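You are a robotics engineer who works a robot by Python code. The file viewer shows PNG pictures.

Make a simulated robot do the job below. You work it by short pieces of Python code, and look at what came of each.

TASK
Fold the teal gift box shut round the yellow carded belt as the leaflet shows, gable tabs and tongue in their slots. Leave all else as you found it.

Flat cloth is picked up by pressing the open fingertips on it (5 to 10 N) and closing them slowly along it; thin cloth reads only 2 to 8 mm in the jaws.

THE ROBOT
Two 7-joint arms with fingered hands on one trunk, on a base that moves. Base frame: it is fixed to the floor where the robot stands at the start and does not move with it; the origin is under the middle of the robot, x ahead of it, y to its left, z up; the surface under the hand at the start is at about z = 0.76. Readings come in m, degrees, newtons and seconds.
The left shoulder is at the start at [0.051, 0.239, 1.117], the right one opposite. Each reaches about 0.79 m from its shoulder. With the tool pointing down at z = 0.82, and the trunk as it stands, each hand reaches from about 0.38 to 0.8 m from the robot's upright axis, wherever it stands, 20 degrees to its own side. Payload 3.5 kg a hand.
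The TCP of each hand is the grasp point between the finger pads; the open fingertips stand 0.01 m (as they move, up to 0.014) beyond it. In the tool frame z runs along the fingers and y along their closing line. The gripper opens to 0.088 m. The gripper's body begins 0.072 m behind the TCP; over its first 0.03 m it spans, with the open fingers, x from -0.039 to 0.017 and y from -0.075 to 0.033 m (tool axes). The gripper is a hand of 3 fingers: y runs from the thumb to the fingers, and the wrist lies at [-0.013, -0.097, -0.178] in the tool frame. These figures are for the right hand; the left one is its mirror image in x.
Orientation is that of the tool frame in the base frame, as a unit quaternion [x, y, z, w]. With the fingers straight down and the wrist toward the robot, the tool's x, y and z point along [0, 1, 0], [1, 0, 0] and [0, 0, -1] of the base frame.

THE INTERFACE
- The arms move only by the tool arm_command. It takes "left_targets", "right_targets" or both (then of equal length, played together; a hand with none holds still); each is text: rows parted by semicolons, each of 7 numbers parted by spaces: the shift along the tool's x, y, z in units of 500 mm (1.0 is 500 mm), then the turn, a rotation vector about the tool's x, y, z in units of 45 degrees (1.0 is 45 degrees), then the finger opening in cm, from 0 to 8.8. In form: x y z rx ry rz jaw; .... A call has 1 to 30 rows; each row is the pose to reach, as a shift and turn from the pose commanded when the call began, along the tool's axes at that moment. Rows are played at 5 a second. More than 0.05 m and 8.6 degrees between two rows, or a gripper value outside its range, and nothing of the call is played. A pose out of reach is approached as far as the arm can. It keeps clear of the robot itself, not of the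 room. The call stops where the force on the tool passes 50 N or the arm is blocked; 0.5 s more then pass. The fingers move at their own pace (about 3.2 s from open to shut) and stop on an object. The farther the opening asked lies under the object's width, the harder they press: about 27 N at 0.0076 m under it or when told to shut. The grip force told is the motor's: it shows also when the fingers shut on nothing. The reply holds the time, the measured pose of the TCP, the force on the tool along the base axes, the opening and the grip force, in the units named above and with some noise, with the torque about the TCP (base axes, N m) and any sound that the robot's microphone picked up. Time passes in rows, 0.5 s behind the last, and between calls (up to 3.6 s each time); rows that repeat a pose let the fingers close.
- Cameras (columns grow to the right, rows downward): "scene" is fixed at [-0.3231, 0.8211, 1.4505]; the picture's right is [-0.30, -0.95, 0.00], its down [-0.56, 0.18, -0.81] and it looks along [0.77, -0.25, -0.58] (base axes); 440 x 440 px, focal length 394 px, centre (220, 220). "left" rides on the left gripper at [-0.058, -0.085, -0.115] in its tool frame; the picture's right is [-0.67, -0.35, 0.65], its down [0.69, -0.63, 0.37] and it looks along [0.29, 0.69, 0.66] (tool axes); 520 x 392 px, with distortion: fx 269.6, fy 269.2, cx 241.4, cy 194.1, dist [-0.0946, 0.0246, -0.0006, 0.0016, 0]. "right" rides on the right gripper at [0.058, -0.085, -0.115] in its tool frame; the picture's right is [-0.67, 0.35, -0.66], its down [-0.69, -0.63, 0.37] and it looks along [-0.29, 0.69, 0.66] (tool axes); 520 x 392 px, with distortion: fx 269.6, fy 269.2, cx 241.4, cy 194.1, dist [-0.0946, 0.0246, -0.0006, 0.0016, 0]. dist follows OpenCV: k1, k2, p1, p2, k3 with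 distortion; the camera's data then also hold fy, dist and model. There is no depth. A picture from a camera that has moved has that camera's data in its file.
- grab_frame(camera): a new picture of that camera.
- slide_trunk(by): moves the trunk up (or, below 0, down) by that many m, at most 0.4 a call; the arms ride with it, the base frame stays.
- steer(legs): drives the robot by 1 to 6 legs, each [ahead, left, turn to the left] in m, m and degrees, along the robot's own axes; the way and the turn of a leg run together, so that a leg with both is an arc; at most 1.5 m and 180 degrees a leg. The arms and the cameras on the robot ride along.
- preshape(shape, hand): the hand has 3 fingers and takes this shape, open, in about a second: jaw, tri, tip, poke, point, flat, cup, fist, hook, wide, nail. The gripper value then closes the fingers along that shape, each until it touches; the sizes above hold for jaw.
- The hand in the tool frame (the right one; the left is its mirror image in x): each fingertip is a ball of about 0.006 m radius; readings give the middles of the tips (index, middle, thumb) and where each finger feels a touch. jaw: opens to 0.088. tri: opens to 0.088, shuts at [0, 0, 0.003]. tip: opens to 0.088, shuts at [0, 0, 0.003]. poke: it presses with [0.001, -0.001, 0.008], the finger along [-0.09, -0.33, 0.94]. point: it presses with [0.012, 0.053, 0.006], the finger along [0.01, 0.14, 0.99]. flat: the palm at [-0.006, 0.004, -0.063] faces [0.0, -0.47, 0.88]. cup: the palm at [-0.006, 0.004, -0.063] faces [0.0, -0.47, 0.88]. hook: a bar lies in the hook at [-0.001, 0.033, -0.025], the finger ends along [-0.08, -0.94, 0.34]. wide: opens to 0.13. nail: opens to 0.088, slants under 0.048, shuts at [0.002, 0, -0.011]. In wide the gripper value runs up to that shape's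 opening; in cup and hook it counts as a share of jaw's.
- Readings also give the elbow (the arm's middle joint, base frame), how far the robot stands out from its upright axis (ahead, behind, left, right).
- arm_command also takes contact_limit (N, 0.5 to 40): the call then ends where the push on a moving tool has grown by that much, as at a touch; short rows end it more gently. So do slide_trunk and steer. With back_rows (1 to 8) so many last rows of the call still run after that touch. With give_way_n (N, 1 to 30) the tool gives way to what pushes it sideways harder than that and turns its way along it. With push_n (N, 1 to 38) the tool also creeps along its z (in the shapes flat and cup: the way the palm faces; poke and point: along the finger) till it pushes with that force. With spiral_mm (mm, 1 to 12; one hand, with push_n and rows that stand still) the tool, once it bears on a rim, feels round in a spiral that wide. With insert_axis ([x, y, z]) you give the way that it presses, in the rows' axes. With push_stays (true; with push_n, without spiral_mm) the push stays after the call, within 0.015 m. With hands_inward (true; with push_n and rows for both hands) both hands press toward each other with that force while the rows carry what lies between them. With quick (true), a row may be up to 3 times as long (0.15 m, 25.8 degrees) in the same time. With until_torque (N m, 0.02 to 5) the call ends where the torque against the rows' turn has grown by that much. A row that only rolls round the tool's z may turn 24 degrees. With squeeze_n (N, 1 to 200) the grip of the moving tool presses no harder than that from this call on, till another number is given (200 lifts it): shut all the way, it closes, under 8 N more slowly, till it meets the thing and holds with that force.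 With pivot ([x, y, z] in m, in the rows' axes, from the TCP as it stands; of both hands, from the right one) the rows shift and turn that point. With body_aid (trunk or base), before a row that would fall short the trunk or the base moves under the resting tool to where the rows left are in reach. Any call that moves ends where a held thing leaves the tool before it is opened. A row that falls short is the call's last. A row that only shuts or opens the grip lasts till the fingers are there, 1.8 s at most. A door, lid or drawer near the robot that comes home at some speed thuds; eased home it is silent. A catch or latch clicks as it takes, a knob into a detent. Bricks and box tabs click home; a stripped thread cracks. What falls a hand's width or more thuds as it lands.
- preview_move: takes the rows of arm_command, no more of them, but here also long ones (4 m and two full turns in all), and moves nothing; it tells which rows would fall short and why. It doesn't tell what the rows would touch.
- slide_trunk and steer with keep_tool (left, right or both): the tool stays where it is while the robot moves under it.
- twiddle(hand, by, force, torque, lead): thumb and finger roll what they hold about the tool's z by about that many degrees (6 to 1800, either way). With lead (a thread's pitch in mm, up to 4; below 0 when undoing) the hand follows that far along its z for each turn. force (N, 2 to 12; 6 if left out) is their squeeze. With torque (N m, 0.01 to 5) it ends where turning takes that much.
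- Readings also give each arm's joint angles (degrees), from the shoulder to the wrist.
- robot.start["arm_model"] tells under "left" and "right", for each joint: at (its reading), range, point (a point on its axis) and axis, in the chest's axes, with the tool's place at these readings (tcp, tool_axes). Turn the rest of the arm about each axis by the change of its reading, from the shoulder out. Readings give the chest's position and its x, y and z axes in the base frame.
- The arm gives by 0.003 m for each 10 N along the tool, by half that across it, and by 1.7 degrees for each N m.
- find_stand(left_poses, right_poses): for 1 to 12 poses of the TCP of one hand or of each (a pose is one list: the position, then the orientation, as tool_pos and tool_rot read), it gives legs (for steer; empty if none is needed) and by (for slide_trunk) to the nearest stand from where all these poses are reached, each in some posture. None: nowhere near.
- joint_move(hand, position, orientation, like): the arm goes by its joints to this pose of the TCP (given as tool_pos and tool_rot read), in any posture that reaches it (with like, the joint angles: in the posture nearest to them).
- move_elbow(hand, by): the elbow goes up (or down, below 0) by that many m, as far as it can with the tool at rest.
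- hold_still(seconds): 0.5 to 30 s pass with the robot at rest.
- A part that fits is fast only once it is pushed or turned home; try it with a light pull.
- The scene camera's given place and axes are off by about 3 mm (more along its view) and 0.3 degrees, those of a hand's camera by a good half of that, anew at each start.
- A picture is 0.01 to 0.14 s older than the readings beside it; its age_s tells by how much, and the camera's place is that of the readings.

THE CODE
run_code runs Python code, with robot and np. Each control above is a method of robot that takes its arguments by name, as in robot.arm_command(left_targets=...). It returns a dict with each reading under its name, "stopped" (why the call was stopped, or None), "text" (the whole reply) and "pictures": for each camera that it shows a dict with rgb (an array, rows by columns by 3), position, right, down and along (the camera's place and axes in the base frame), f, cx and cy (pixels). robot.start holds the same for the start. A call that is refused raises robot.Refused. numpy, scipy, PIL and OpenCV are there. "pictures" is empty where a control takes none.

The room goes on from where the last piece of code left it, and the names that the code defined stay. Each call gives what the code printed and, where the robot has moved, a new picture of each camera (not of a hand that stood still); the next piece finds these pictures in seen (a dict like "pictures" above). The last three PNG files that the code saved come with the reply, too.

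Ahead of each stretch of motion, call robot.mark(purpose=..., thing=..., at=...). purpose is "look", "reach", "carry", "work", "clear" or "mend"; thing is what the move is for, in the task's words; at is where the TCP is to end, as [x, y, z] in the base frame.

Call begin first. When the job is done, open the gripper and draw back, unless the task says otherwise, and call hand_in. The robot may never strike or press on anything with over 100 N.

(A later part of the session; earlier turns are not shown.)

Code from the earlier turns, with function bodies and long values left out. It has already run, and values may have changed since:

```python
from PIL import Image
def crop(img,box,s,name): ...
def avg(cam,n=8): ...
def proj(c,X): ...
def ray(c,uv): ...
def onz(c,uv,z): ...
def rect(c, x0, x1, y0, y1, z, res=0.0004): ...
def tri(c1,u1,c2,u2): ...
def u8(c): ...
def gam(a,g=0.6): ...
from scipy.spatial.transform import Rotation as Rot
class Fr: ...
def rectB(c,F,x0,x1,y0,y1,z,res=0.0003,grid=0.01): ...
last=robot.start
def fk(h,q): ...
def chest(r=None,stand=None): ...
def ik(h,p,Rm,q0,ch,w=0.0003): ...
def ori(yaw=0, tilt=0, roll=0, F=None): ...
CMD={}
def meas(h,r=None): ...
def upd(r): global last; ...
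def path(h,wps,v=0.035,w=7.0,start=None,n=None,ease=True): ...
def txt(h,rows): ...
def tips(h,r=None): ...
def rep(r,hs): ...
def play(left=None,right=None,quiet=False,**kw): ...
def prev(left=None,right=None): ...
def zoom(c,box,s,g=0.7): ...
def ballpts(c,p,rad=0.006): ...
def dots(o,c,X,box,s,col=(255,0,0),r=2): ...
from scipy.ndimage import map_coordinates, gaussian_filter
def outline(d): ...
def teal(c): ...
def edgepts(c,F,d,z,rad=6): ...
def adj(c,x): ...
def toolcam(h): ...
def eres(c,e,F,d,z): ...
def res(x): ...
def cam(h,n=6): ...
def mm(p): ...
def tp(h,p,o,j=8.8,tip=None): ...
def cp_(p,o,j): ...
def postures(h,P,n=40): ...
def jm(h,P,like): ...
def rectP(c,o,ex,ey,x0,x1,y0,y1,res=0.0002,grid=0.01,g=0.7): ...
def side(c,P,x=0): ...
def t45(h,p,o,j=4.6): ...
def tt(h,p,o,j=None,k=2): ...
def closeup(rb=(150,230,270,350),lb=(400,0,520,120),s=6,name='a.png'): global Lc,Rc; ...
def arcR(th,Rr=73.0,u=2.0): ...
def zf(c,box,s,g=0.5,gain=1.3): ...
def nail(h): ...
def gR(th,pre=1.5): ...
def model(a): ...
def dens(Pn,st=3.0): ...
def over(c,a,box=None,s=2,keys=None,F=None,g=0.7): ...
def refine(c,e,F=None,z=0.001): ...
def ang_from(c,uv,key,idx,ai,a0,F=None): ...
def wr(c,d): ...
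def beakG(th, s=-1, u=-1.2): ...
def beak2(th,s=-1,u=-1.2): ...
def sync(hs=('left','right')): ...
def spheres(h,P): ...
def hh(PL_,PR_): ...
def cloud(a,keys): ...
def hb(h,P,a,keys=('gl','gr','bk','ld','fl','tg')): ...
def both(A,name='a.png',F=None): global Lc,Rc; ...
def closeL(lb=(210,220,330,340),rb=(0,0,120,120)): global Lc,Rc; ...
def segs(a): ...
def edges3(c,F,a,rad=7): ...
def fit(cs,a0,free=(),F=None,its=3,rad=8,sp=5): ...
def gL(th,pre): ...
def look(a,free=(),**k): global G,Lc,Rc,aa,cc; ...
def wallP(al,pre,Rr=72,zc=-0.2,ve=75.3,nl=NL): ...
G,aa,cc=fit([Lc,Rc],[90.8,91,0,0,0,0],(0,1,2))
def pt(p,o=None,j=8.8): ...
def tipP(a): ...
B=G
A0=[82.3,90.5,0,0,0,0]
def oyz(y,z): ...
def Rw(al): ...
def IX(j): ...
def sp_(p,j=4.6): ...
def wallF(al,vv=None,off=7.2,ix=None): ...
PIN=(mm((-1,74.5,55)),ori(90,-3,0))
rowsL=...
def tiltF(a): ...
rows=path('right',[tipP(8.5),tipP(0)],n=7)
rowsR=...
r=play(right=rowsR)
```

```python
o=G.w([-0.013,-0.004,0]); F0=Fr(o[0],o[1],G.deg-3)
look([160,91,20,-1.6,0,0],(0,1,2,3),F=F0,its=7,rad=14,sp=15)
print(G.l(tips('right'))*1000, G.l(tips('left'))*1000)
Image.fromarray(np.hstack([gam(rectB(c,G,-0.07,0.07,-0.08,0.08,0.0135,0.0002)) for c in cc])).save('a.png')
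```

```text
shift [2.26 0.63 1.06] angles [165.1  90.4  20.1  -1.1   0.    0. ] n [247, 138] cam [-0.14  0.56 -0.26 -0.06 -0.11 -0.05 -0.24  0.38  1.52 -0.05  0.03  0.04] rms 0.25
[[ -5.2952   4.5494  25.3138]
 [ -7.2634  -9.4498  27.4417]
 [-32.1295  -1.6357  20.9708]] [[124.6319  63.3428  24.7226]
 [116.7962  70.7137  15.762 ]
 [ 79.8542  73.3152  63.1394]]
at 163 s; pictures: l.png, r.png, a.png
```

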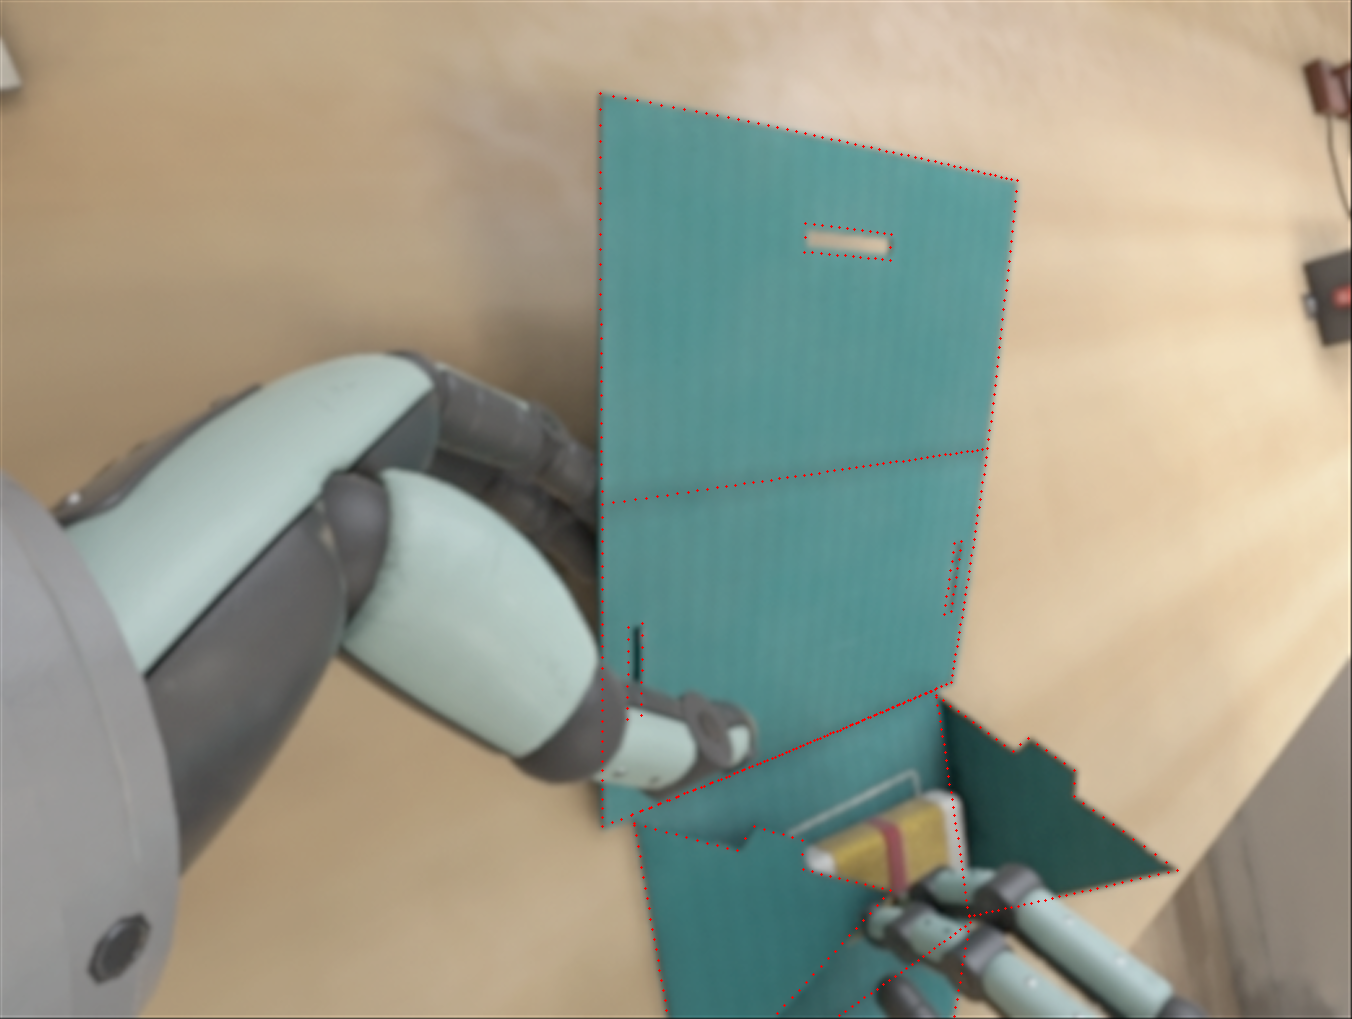

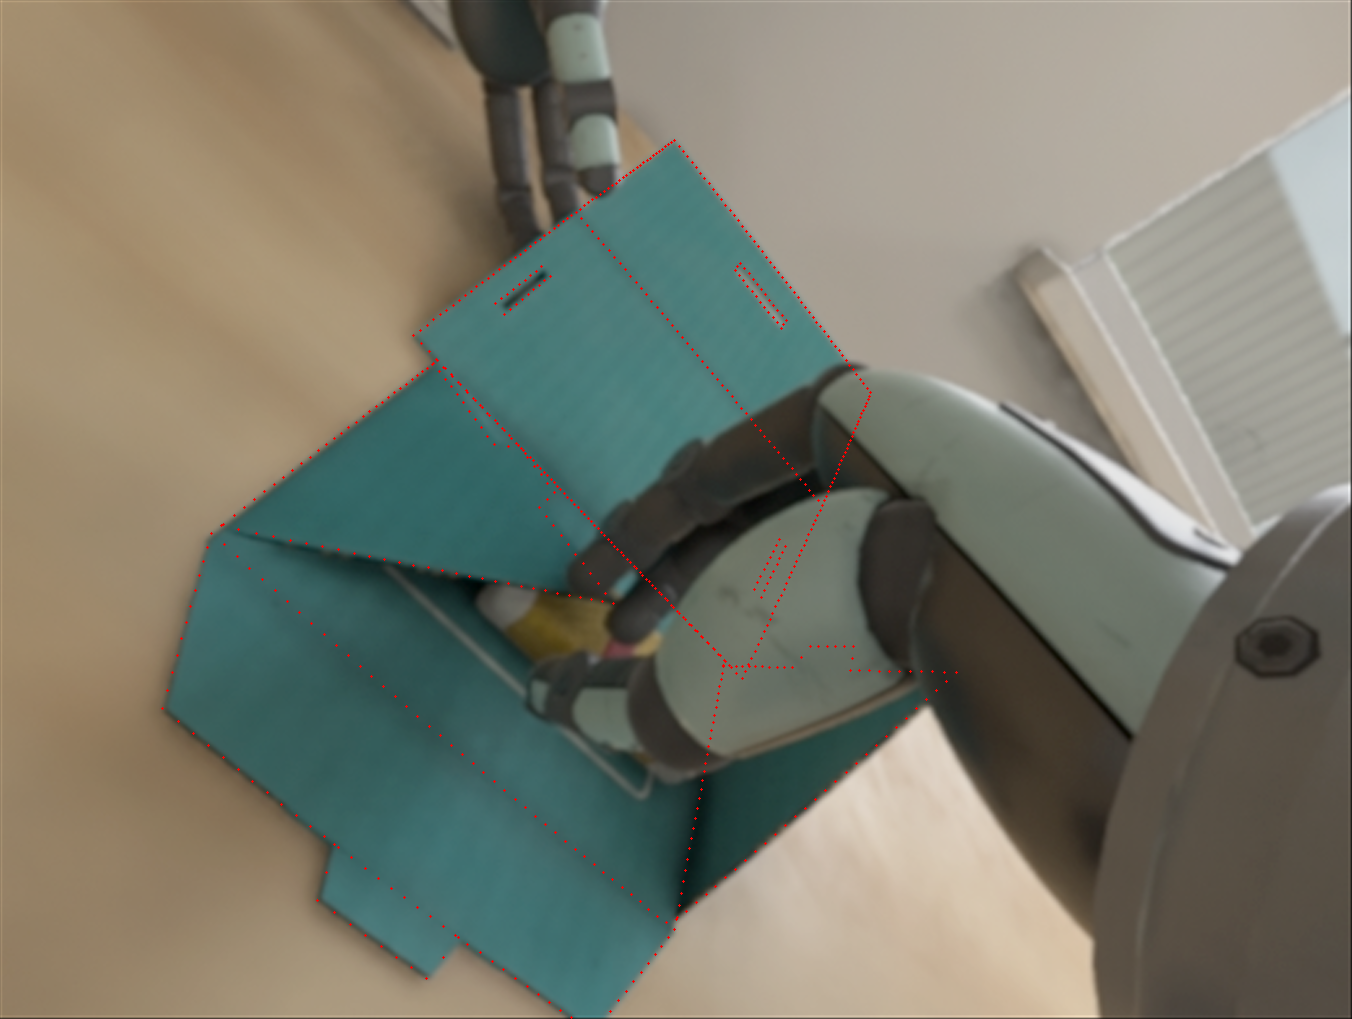

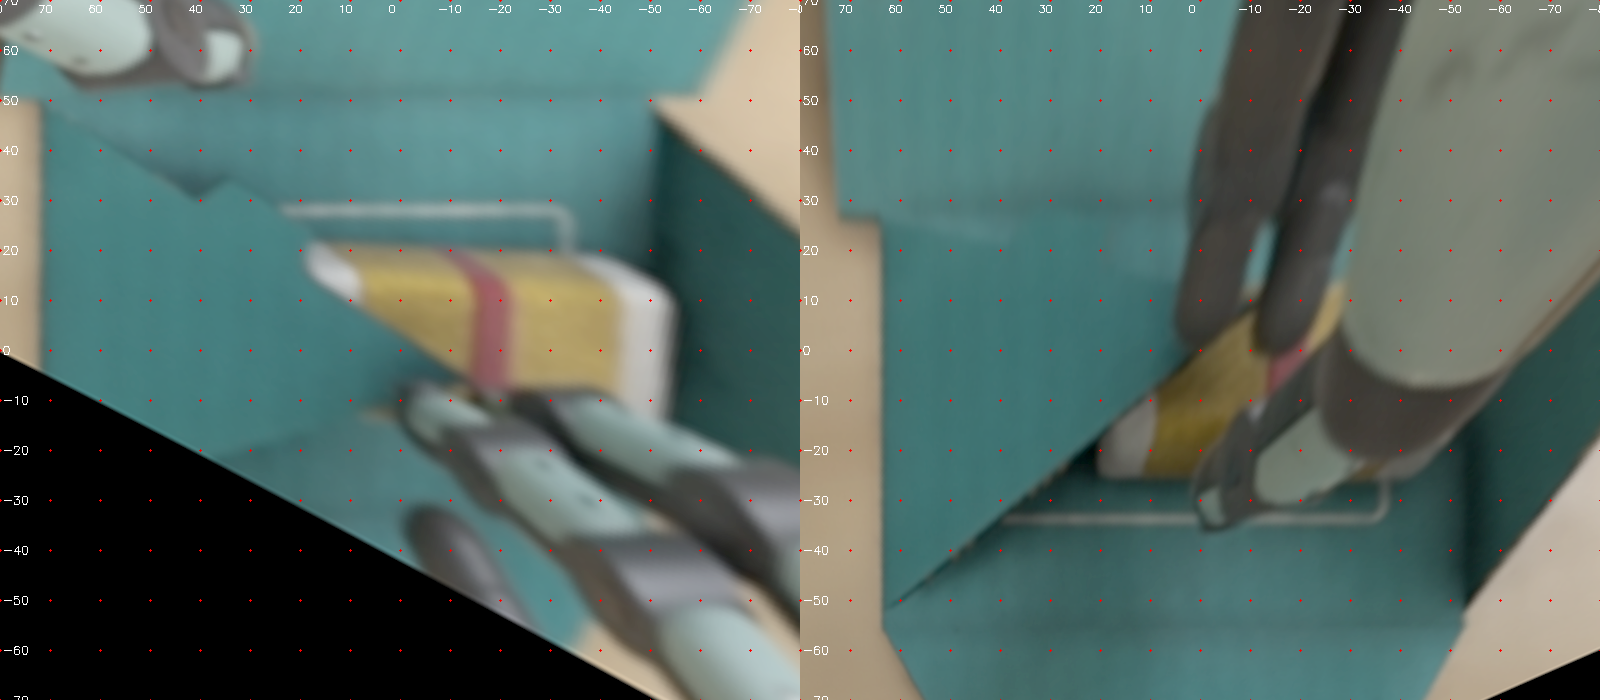

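```python
B=G; sync()
OH=(0,11,0)
robot.mark(purpose='mend',thing='teal gift box (free the left gable, hold the floor down)',at=mm((-31,-8,11)).tolist())
rowsL=path('left',[sp_((118,50,24))],n=5)
rowsR=[(*CMD['right'],1.3)]+path('right',[cp_((-31,-8,27),OH,0.6),cp_((-32,-8,19),OH,0.6)],n=5)
r=play(left=rowsL,right=rowsR)
Lc=cam('left'); Rc=cam('right')
look([88,91,22,-1,0,0],(0,1,2,3),its=7,rad=14,sp=10)
```

```text
t 164.5 stopped: None
  left tcp [95.9 60.5 41.4] F [ 0.8 -0.1 -0.1] w 0.0471 g 0.0 tips [[117.2, 50.0, 23.6], [110.1, 57.9, 14.4], [72.9, 61.7, 61.4]]
  right tcp [-34.1  -7.7  22. ] F [-1.7  0.6  6.7] w 0.0059 g 0.1 tips [[-27.1, -2.6, 19.8], [-25.7, -16.4, 21.1], [-43.1, -7.9, 19.3]]
   > left_touch: [[-0.0067, 0.0252, 0.0029], -, -]
   > right_touch: [[0.0087, 0.0101, 0.0072], [-0.0079, 0.0076, 0.009], -]
   > left joints allow a turn about the tool's z of: [50.0, -30.0]
   > right joints allow a turn about the tool's z of: [50.0, -100.0]
shift [-11.62  -8.74  -1.36] angles [89.5 90.  19.5 -1.2  0.   0. ] n [245, 151] cam [ 0.27  0.18 -1.81  0.01  0.02 -0.01 -0.8   0.55  1.86  0.06  0.    0.28] rms 0.45
at 165 s; pictures: scene, right, left, l.png, r.png
```

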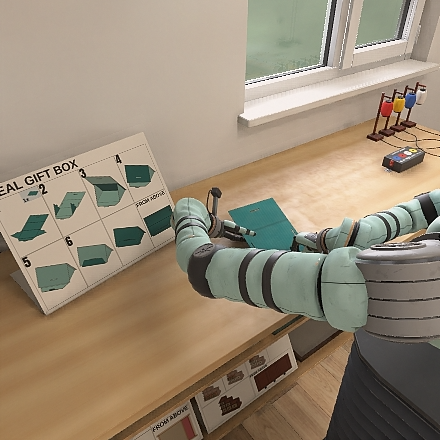

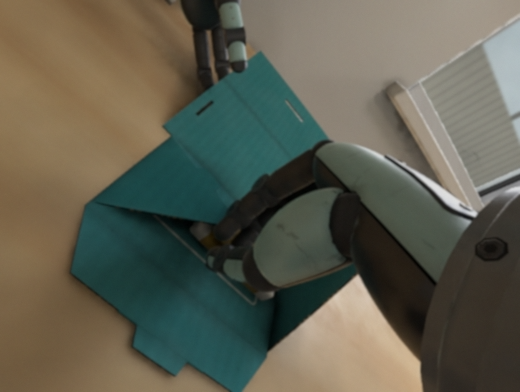

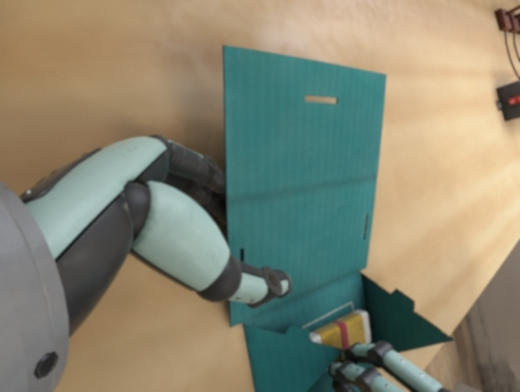

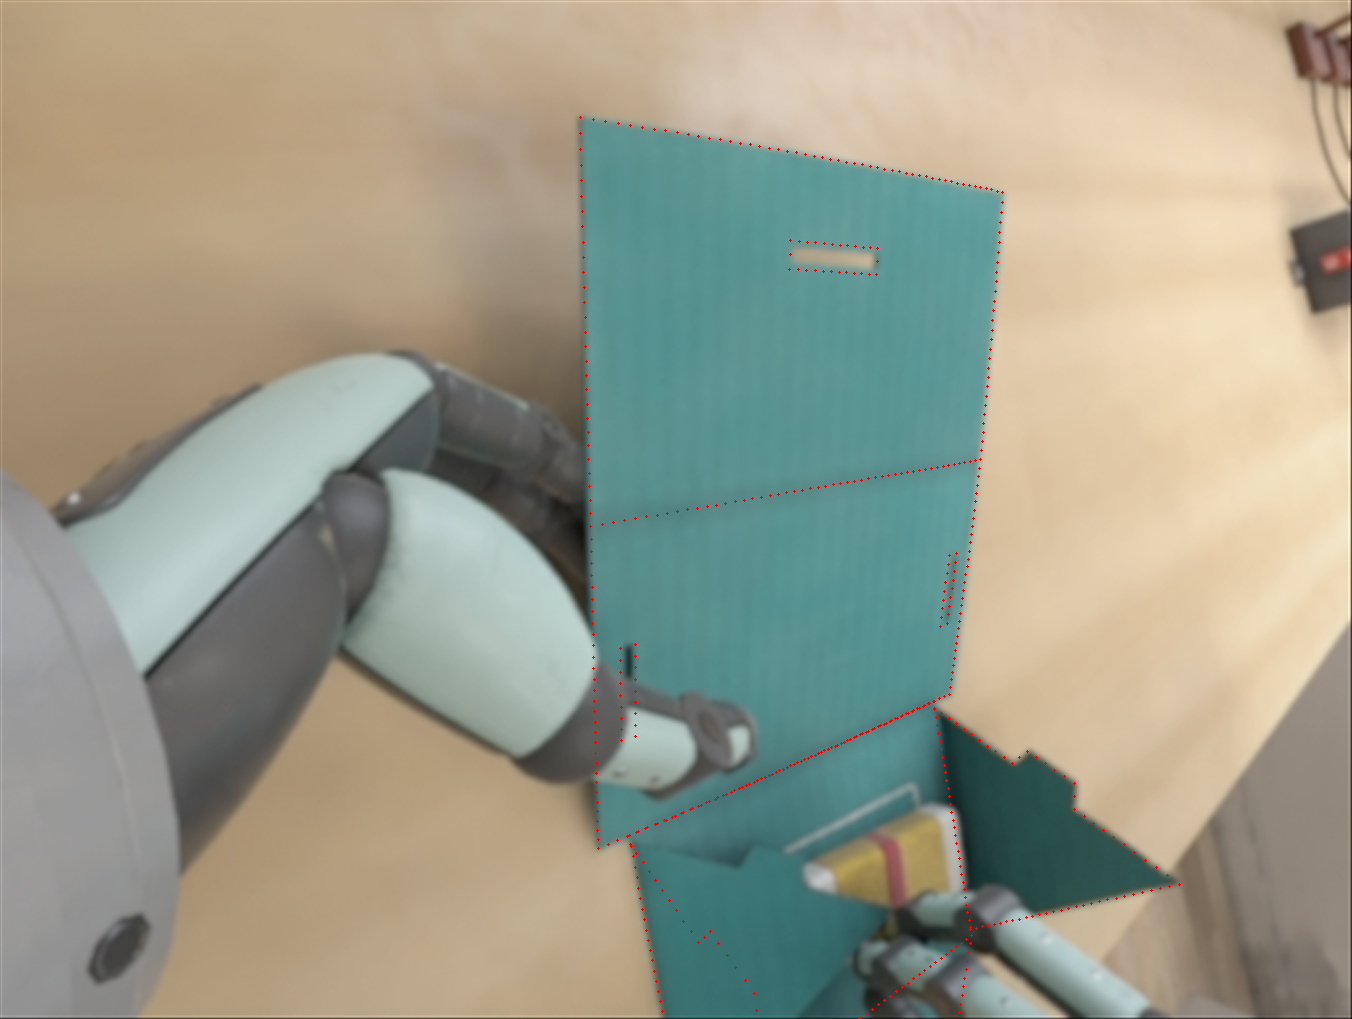

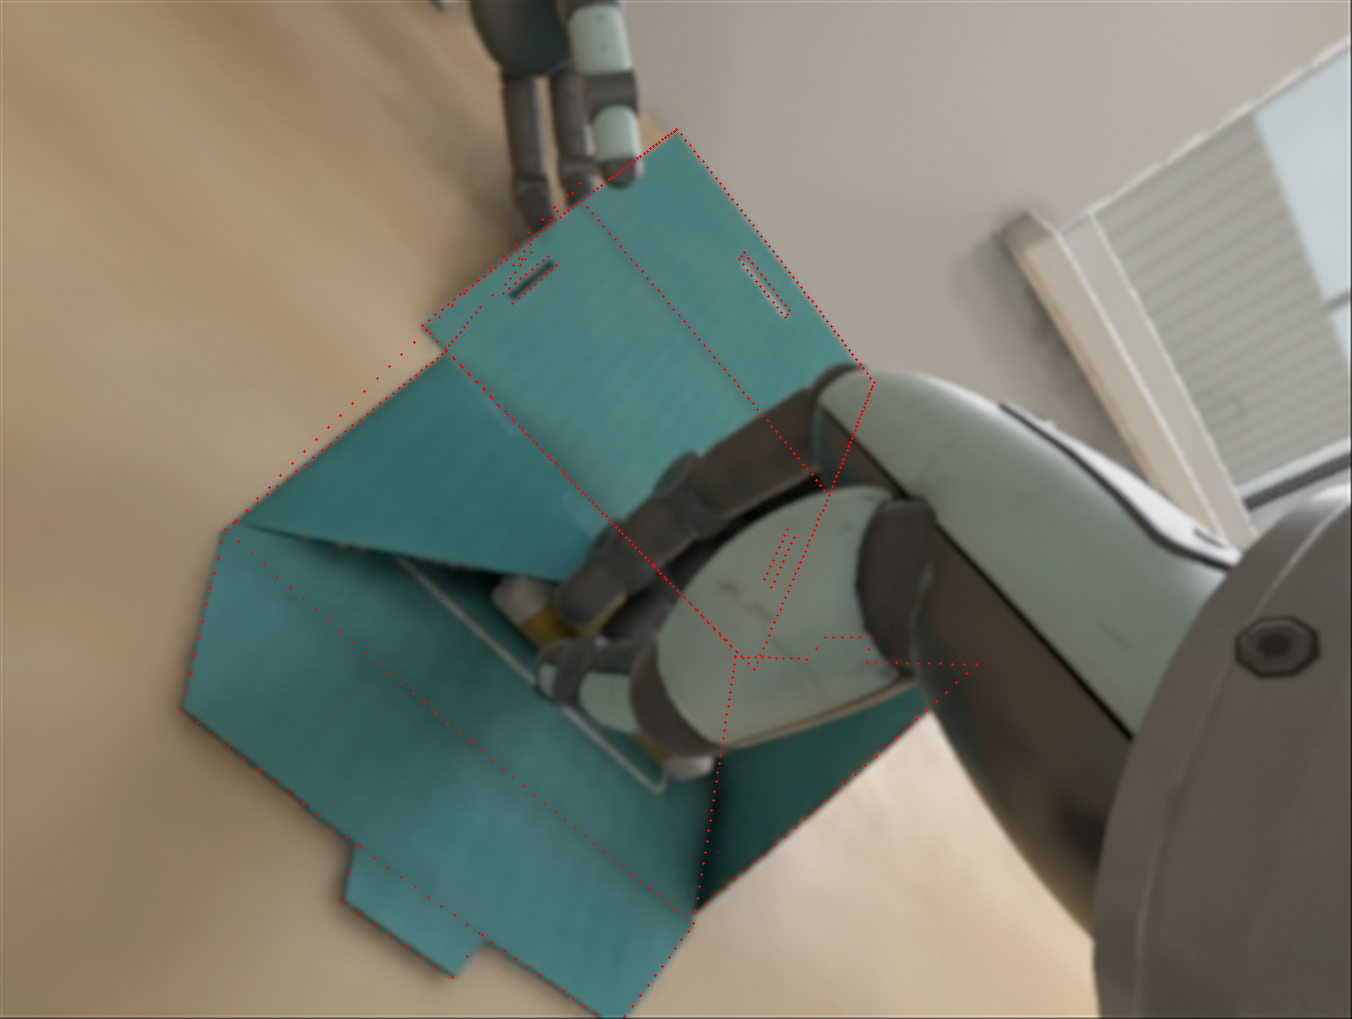

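```python
B=G; sync(['right'])
print(B.l(tips('right'))*1000)
OH=(1.4,42,0)
rows=path('right',[tt('right',(-32.5,0.3,11.5),(1.4,26,0)),tt('right',(-33,0.3,6.8),OH)],n=7)
prev(right=rows)
r=play(right=rows)
print(r['right_fingertips'],r['right_joint angles'],B.l(r['right_elbow']))
look([90,90.5,20,-1,0,0],(0,1,2,3),its=7,rad=14,sp=10)
```

```text
[[-15.6056   5.7746  19.8121]
 [-13.9179  -7.9755  21.145 ]
 [-31.4468   0.0968  19.305 ]]
every row is in reach
right fingertips at the last pose, as now bent (base frame): [[0.333, 0.412, 0.775], [0.337, 0.398, 0.776], [0.322, 0.404, 0.764]]
t 166.5 stopped: None
  right tcp [-26.    1.2  16.9] F [ 0.9 -1.3  7.1] w 0.0061 g 0.0 tips [[-15.9, 6.4, 19.9], [-14.8, -7.6, 21.6], [-30.2, 1.4, 10.0]]
   > left_touch: [[-0.007, 0.0246, 0.0016], -, -]
   > right_touch: [-, [-0.0107, 0.0084, 0.0112], [0.0032, -0.0107, 0.0102]]
   > right joints allow a turn about the tool's z of: [50.0, -140.0]
[[0.0049, 0.0096, 0.0046], [-0.0091, 0.0114, 0.0039], [0.0002, -0.0077, 0.0024]] [48.4, 19.9, -86.5, 107.5, 9.6, -134.3, 146.4] [-0.1487 -0.2895  0.1217]
shift [ 0.95  0.31 -0.04] angles [88.9 89.4 20.  -1.2  0.   0. ] n [261, 45] cam [ 0.39 -0.1  -1.89 -0.13 -0.04 -0.06 -0.42  0.63  0.04 -0.02 -0.01  0.15] rms 0.34
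at 166 s; pictures: scene, right, l.png, r.png
```

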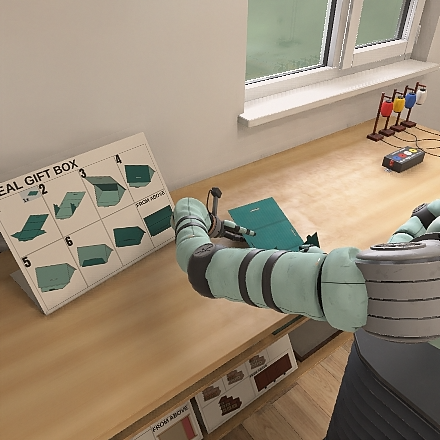

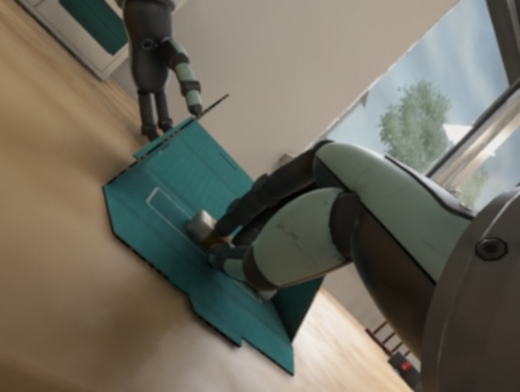

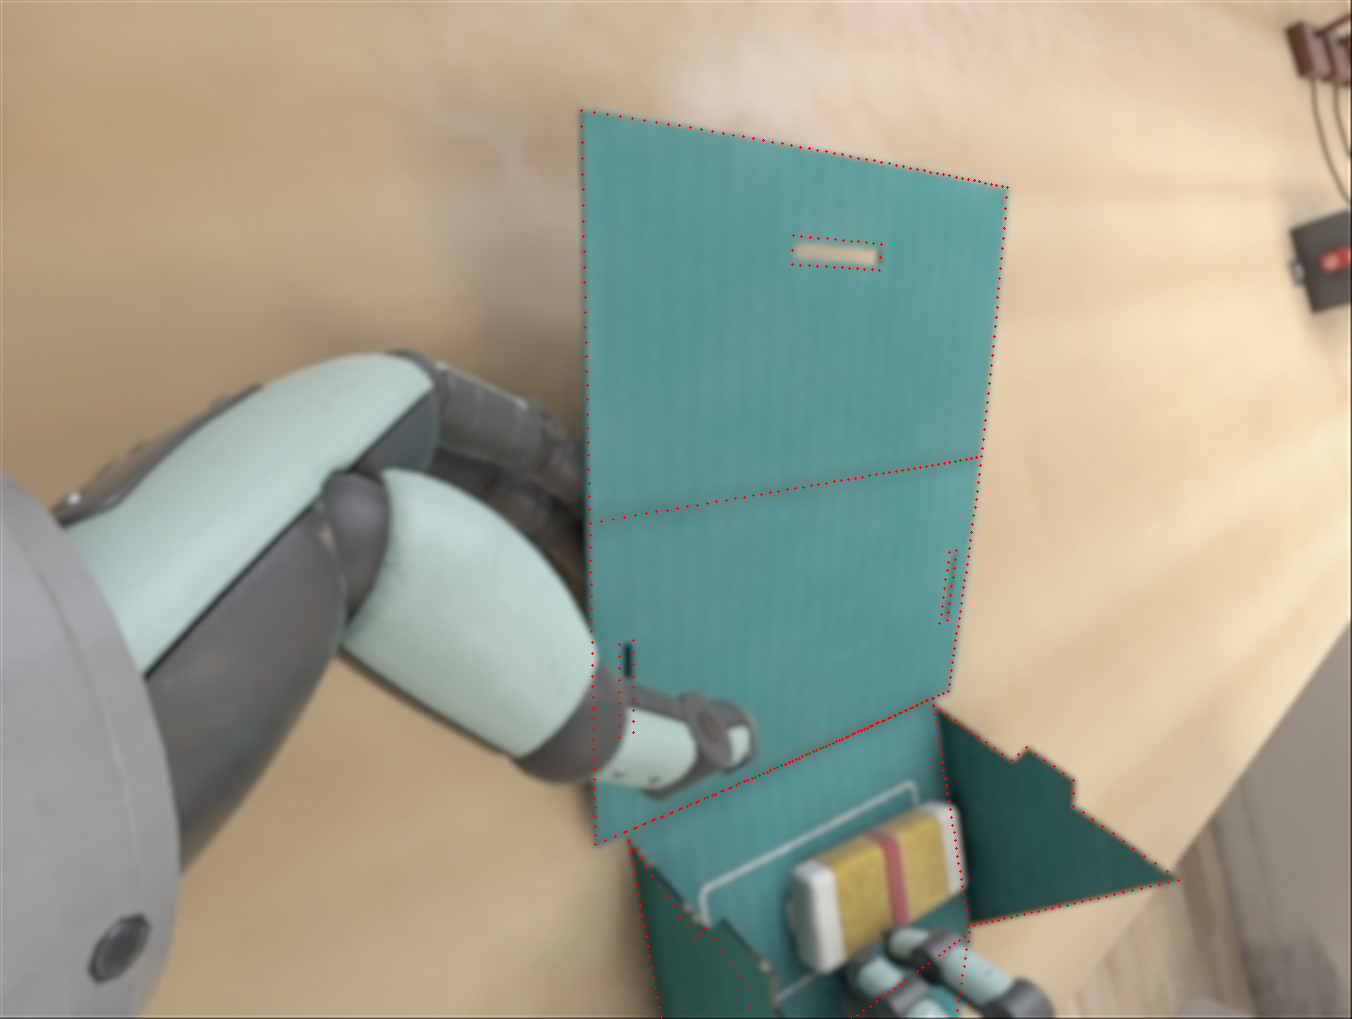

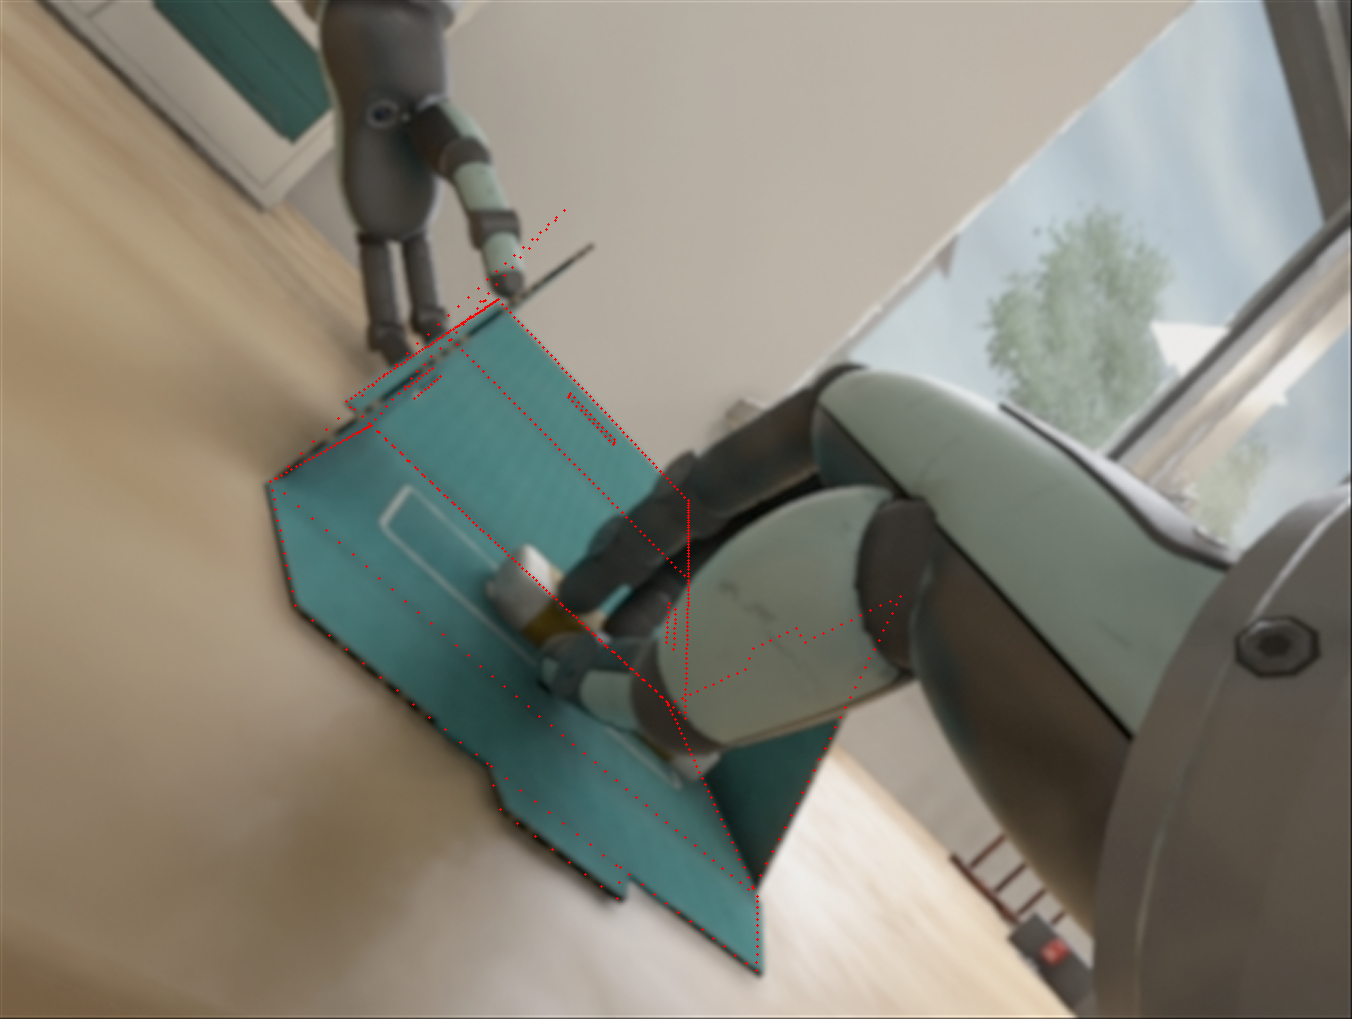

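```python
B=G; RF=cc[1]
print(ang_from(RF,np.array([594,244])/2.6,'gl',5,0,[95,90,20,0,0,0]))
A=[98,90,20,0,0,0]
rows=path('left',[wallF(a,vv=v_) for a,v_ in ((26,54),(40,54),(55,55),(70,56),(85,56),(100,56))],v=0.01,w=5)
robot.mark(purpose='work',thing='back wall of the teal gift box',at=rows[-1][0].tolist())
r=play(left=rows); rep(r,['right'])
look([98,90,100,0,0,0],(0,1,2,3),its=6,rad=12)
```

```text
(np.float64(96.52614527259439), array([-0.4992,  0.3542]))
t 170.9 stopped: None
  left tcp [28.8 71.5 57.3] F [0.4 0.2 1. ] w 0.0305 g 0.1 tips [[42.1, 56.8, 62.5], [49.0, 59.8, 51.0], [10.8, 81.6, 53.6]]
   > left_touch: [[-0.0064, 0.0163, 0.0055], -, -]
   > right_touch: [-, [-0.0129, 0.0071, 0.0095], [0.0035, -0.012, 0.0097]]
   > left joints allow a turn about the tool's z of: [50.0, -140.0]
t 170.9 stopped: None
  right tcp [-28.1   1.   17.3] F [ 1.   0.9 11.1] w 0.0045 g 0.0 tips [[-18.9, 6.8, 20.3], [-20.1, -8.3, 20.0], [-32.6, 0.7, 9.1]]
   > left_touch: [[-0.0064, 0.0163, 0.0055], -, -]
   > right_touch: [-, [-0.0129, 0.0071, 0.0095], [0.0035, -0.012, 0.0097]]
   > left joints allow a turn about the tool's z of: [50.0, -140.0]
shift [-3.41  0.84  0.56] angles [90.6 92.6 96.6 -0.3  0.   0. ] n [190, 43] cam [ 0.59  0.09 -0.66 -0.04  0.12 -0.42 -1.84  1.52  1.64 -0.    0.03  0.06] rms 0.52
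at 171 s; pictures: scene, left, l.png, r.png
```

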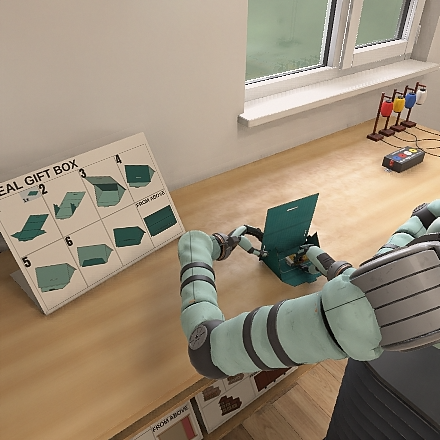

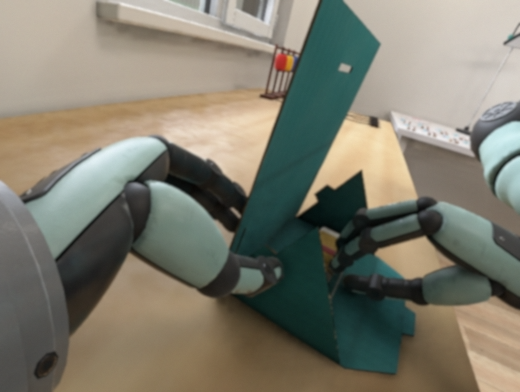

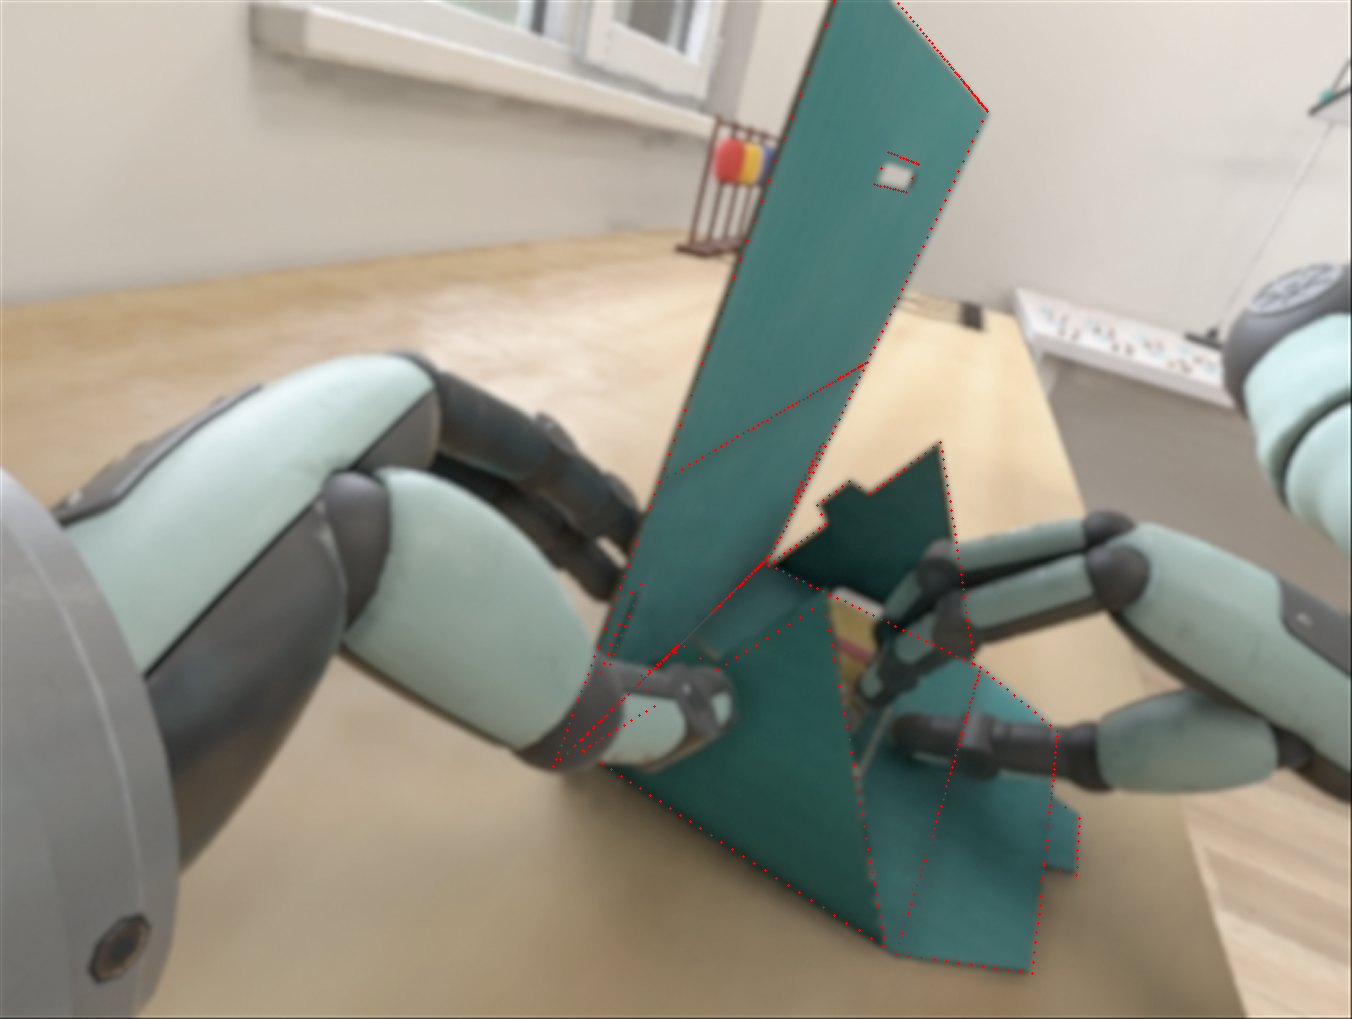

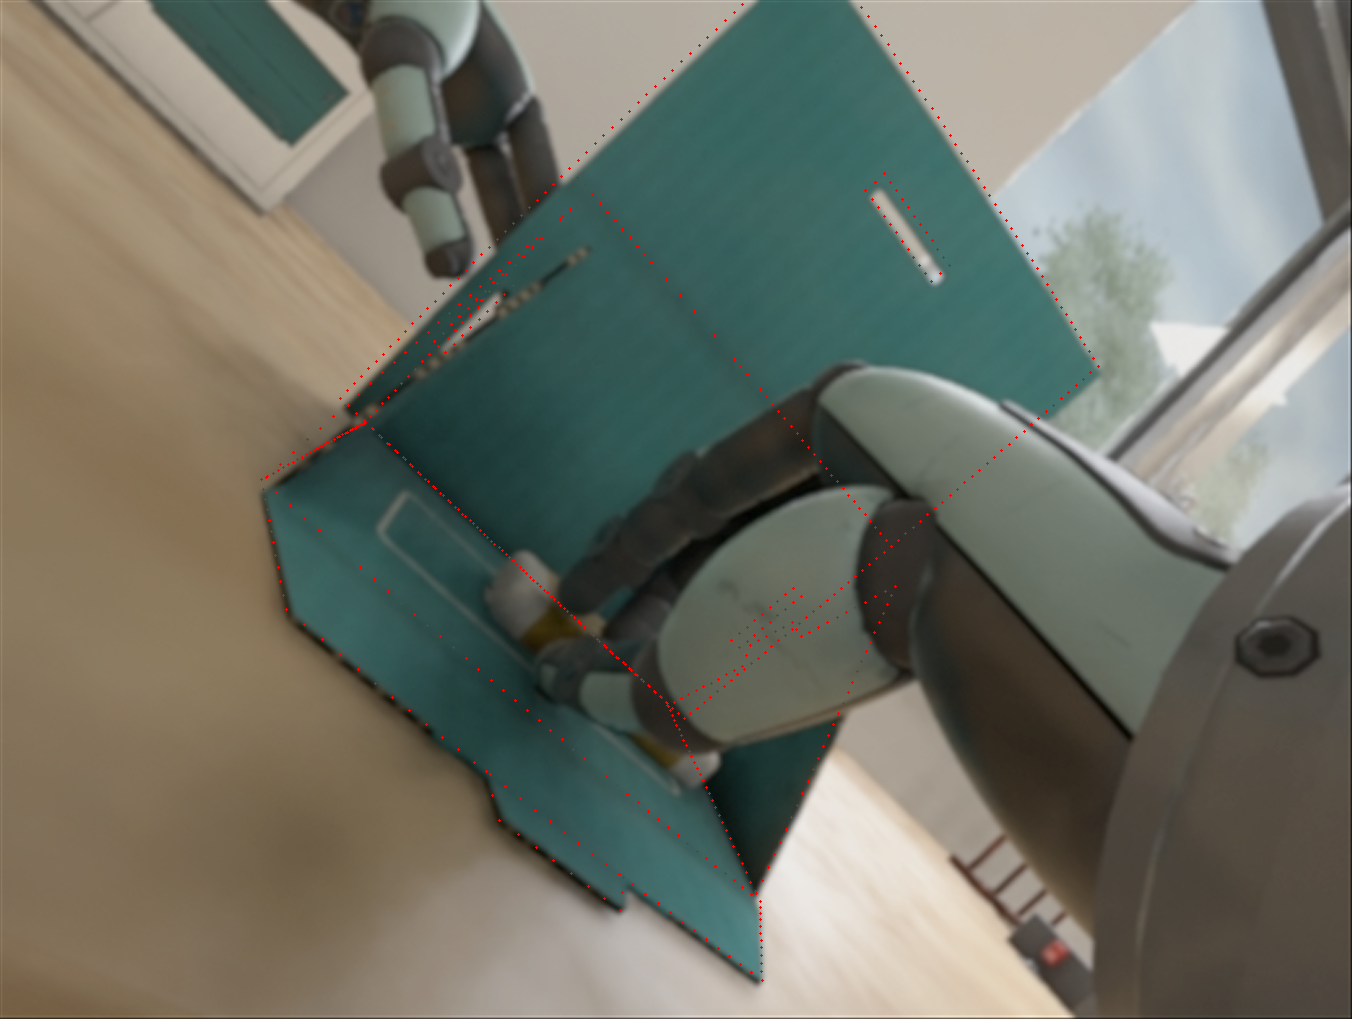

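```python
import inspect
def edges3(c,F,a,rad=7):
    T=teal(c); out=[]
    for k,(p,q) in enumerate(segs(a)):
        L=np.linalg.norm(q-p)
        for t in np.arange(0.003,L-0.002,0.002)/L:
            X=F.w(p+(q-p)*t); dd=X-c['position']
            if dd@c['along']/np.linalg.norm(dd)<0.55: continue
            u=proj(c,X); e=proj(c,F.w(p+(q-p)*(t+0.01)))-u; e/=np.linalg.norm(e); n=np.array([-e[1],e[0]])
            if not(rad<u[0]<T.shape[1]-rad-1 and rad<u[1]<T.shape[0]-rad-1): continue
            s=np.arange(-rad,rad+.01,0.25); U=u+s[:,None]*n; v=map_coordinates(T,[U[:,1],U[:,0]],order=1)
            if v[0]>v[-1]: v=v[::-1]; U=U[::-1]
            col=c['rgb'][int(U[0,1]),int(U[0,0])]; bg=c['rgb'][int(U[-1,1]),int(U[-1,0])]
            if not(col[0]<0.62*col[1] and v[0]<-14 and (v[-1]>18 or (v[-1]>5 and bg[0]>115))): continue
            m=(v[:3].mean()+v[-3:].mean())/2; i=np.argmax(v>m)
            if i<4 or i>len(s)-4: continue
            out.append((k,t,*(U[i-1]+(U[i]-U[i-1])*(m-v[i-1])/(v[i]-v[i-1]))))
    return np.array(out).reshape(-1,4)
G,aa,cc=fit([Lc,Rc],[96,90.5,97,0,0,0],(1,2,3),its=6,rad=12); print(ang_from(cc[1],np.array([591,249])/2.6,'gl',5,0,aa,G))
B=G
OS=(-85,15,0)
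def gp(v_,z=58): return tp('left',(-6.5,v_,z),OS,4.6,IX(4.6))
rows=path('left',[wallF(82,vv=60),wallF(68,vv=76),(wallF(64,vv=92)[0]+[0,0,0.012],wallF(75)[1],3.6),(gp(72,92)[0]+B.R[:,0]*0.028,ori(-60,18,-15),4.6),gp(48,92),gp(44,75),gp(44)],v=0.015,w=6)
for P in rows[::2]: print(hb('left',P,[96.5,90,50,0,0,0],['gl','bk','ld']),hh(P,(*meas('right'),0.6)))
prev(left=rows)
```

```text
shift [-2.48  0.75  0.17] angles [96.  91.9 97.3 -0.1  0.   0. ] n [284, 140] cam [ 0.94 -0.95 -0.53  0.03  0.09  0.12 -1.79  0.39  0.6   0.26 -0.01  0.25] rms 0.34
(np.float64(96.41764306947067), array([ 0.0873, -0.0626]))
{'gl': (15, 0), 'bk': (6, 36), 'ld': (14, 38), 'tab': (45, 30)} (67, (0, 18))
{'gl': (20, 0), 'bk': (-5, 36), 'ld': (9, 18), 'tab': (43, 30)} (75, (0, 18))
{'gl': (34, 0), 'bk': (-3, 31), 'ld': (1, 17), 'tab': (39, 32)} (91, (0, 18))
{'gl': (57, 30), 'bk': (14, 14), 'ld': (14, 14), 'tab': (51, 32)} (114, (0, 18))
{'gl': (60, 30), 'bk': (17, 31), 'ld': (17, 14), 'tab': (60, 30)} (114, (0, 18))
{'gl': (59, 12), 'bk': (19, 32), 'ld': (19, 32), 'tab': (67, 30)} (112, (12, 18))
{'gl': (55, 12), 'bk': (25, 32), 'ld': (25, 32), 'tab': (73, 30)} (105, (12, 18))
{'gl': (50, 12), 'bk': (34, 32), 'ld': (34, 32), 'tab': (73, 0)} (97, (12, 18))
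{'gl': (45, 12), 'bk': (45, 30), 'ld': (45, 32), 'tab': (72, 0)} (88, (12, 18))
{'gl': (34, 12), 'bk': (54, 30), 'ld': (57, 31), 'tab': (71, 0)} (78, (12, 18))
{'gl': (17, 12), 'bk': (67, 30), 'ld': (74, 31), 'tab': (71, 0)} (60, (12, 20))
{'gl': (13, 12), 'bk': (79, 30), 'ld': (89, 30), 'tab': (72, 0)} (42, (12, 21))
{'gl': (8, 30), 'bk': (70, 30), 'ld': (88, 32), 'tab': (54, 0)} (27, (13, 20))
{'gl': (8, 30), 'bk': (60, 30), 'ld': (86, 34), 'tab': (38, 0)} (22, (14, 18))
every row is in reach
left fingertips at the last pose, as now bent (base frame): [[0.334, 0.459, 0.815], [0.348, 0.461, 0.816], [0.328, 0.499, 0.806]]
at 171 s; pictures: scene
```

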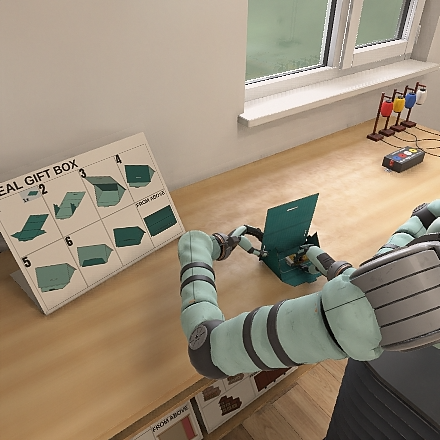

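```python
robot.mark(purpose='mend',thing='left gable of the teal gift box',at=gp(72,57)[0].tolist())
r=play(left=rows)
r=play(left=path('left',[gp(72,57)],n=6))
Rb=cam('right',3)
r=play(left=path('left',[gp(49,58)],n=5))
look([92,90.5,45,-1,0,0],(1,2,3),its=6,rad=14)
bx=(90,50,260,220)
Image.fromarray(np.hstack([over(wr(cc[1],Rb),[77,*aa[1:]],bx,4.6,F=G,keys=['gl','fl']),over(cc[1],[90,*aa[1:]],bx,4.6,F=G,keys=['gl','fl','sl','bk'])])).save('r.png')
```

```text
t 176.8 stopped: None
  left tcp [-4.2 72.5 53.2] F [-0.1  0.4 -0.4] w 0.0445 g 0.0 tips [[-6.0, 43.1, 57.8], [6.9, 44.1, 57.4], [-6.5, 99.8, 44.3]]
   > right_touch: [-, [-0.0095, 0.0075, 0.0105], [0.0032, -0.0119, 0.01]]
   > left joints allow a turn about the tool's z of: [210.0, -140.0]
t 178.5 stopped: None
  left tcp [-4.2 99.5 52.8] F [-0.9  0.4  0.2] w 0.0445 g 0.0 tips [[-6.0, 70.1, 57.4], [6.9, 71.1, 57.0], [-6.5, 126.8, 43.9]]
   > right_touch: [-, [-0.0096, 0.0073, 0.0108], [0.0035, -0.012, 0.0097]]
   > left joints allow a turn about the tool's z of: [210.0, -150.0]
t 180.0 stopped: None
  left tcp [-4.6 77.2 52.8] F [ 0.8 -1.   0.2] w 0.0445 g 0.1 tips [[-6.5, 47.8, 57.4], [6.5, 48.8, 57.0], [-6.9, 104.5, 43.9]]
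   > right_touch: [-, [-0.0129, 0.0078, 0.0095], [0.0028, -0.0121, 0.0106]]
   > left joints allow a turn about the tool's z of: [210.0, -140.0]
shift [-1.11 -0.48 -0.66] angles [92.  92.9 42.3 -0.3  0.   0. ] n [124, 180] cam [ 0.23 -0.63 -1.17  0.18  0.06 -0.04 -1.54  2.41  2.06  0.03 -0.03 -0.03] rms 0.53
at 180 s; pictures: scene, left, l.png, r.png
```

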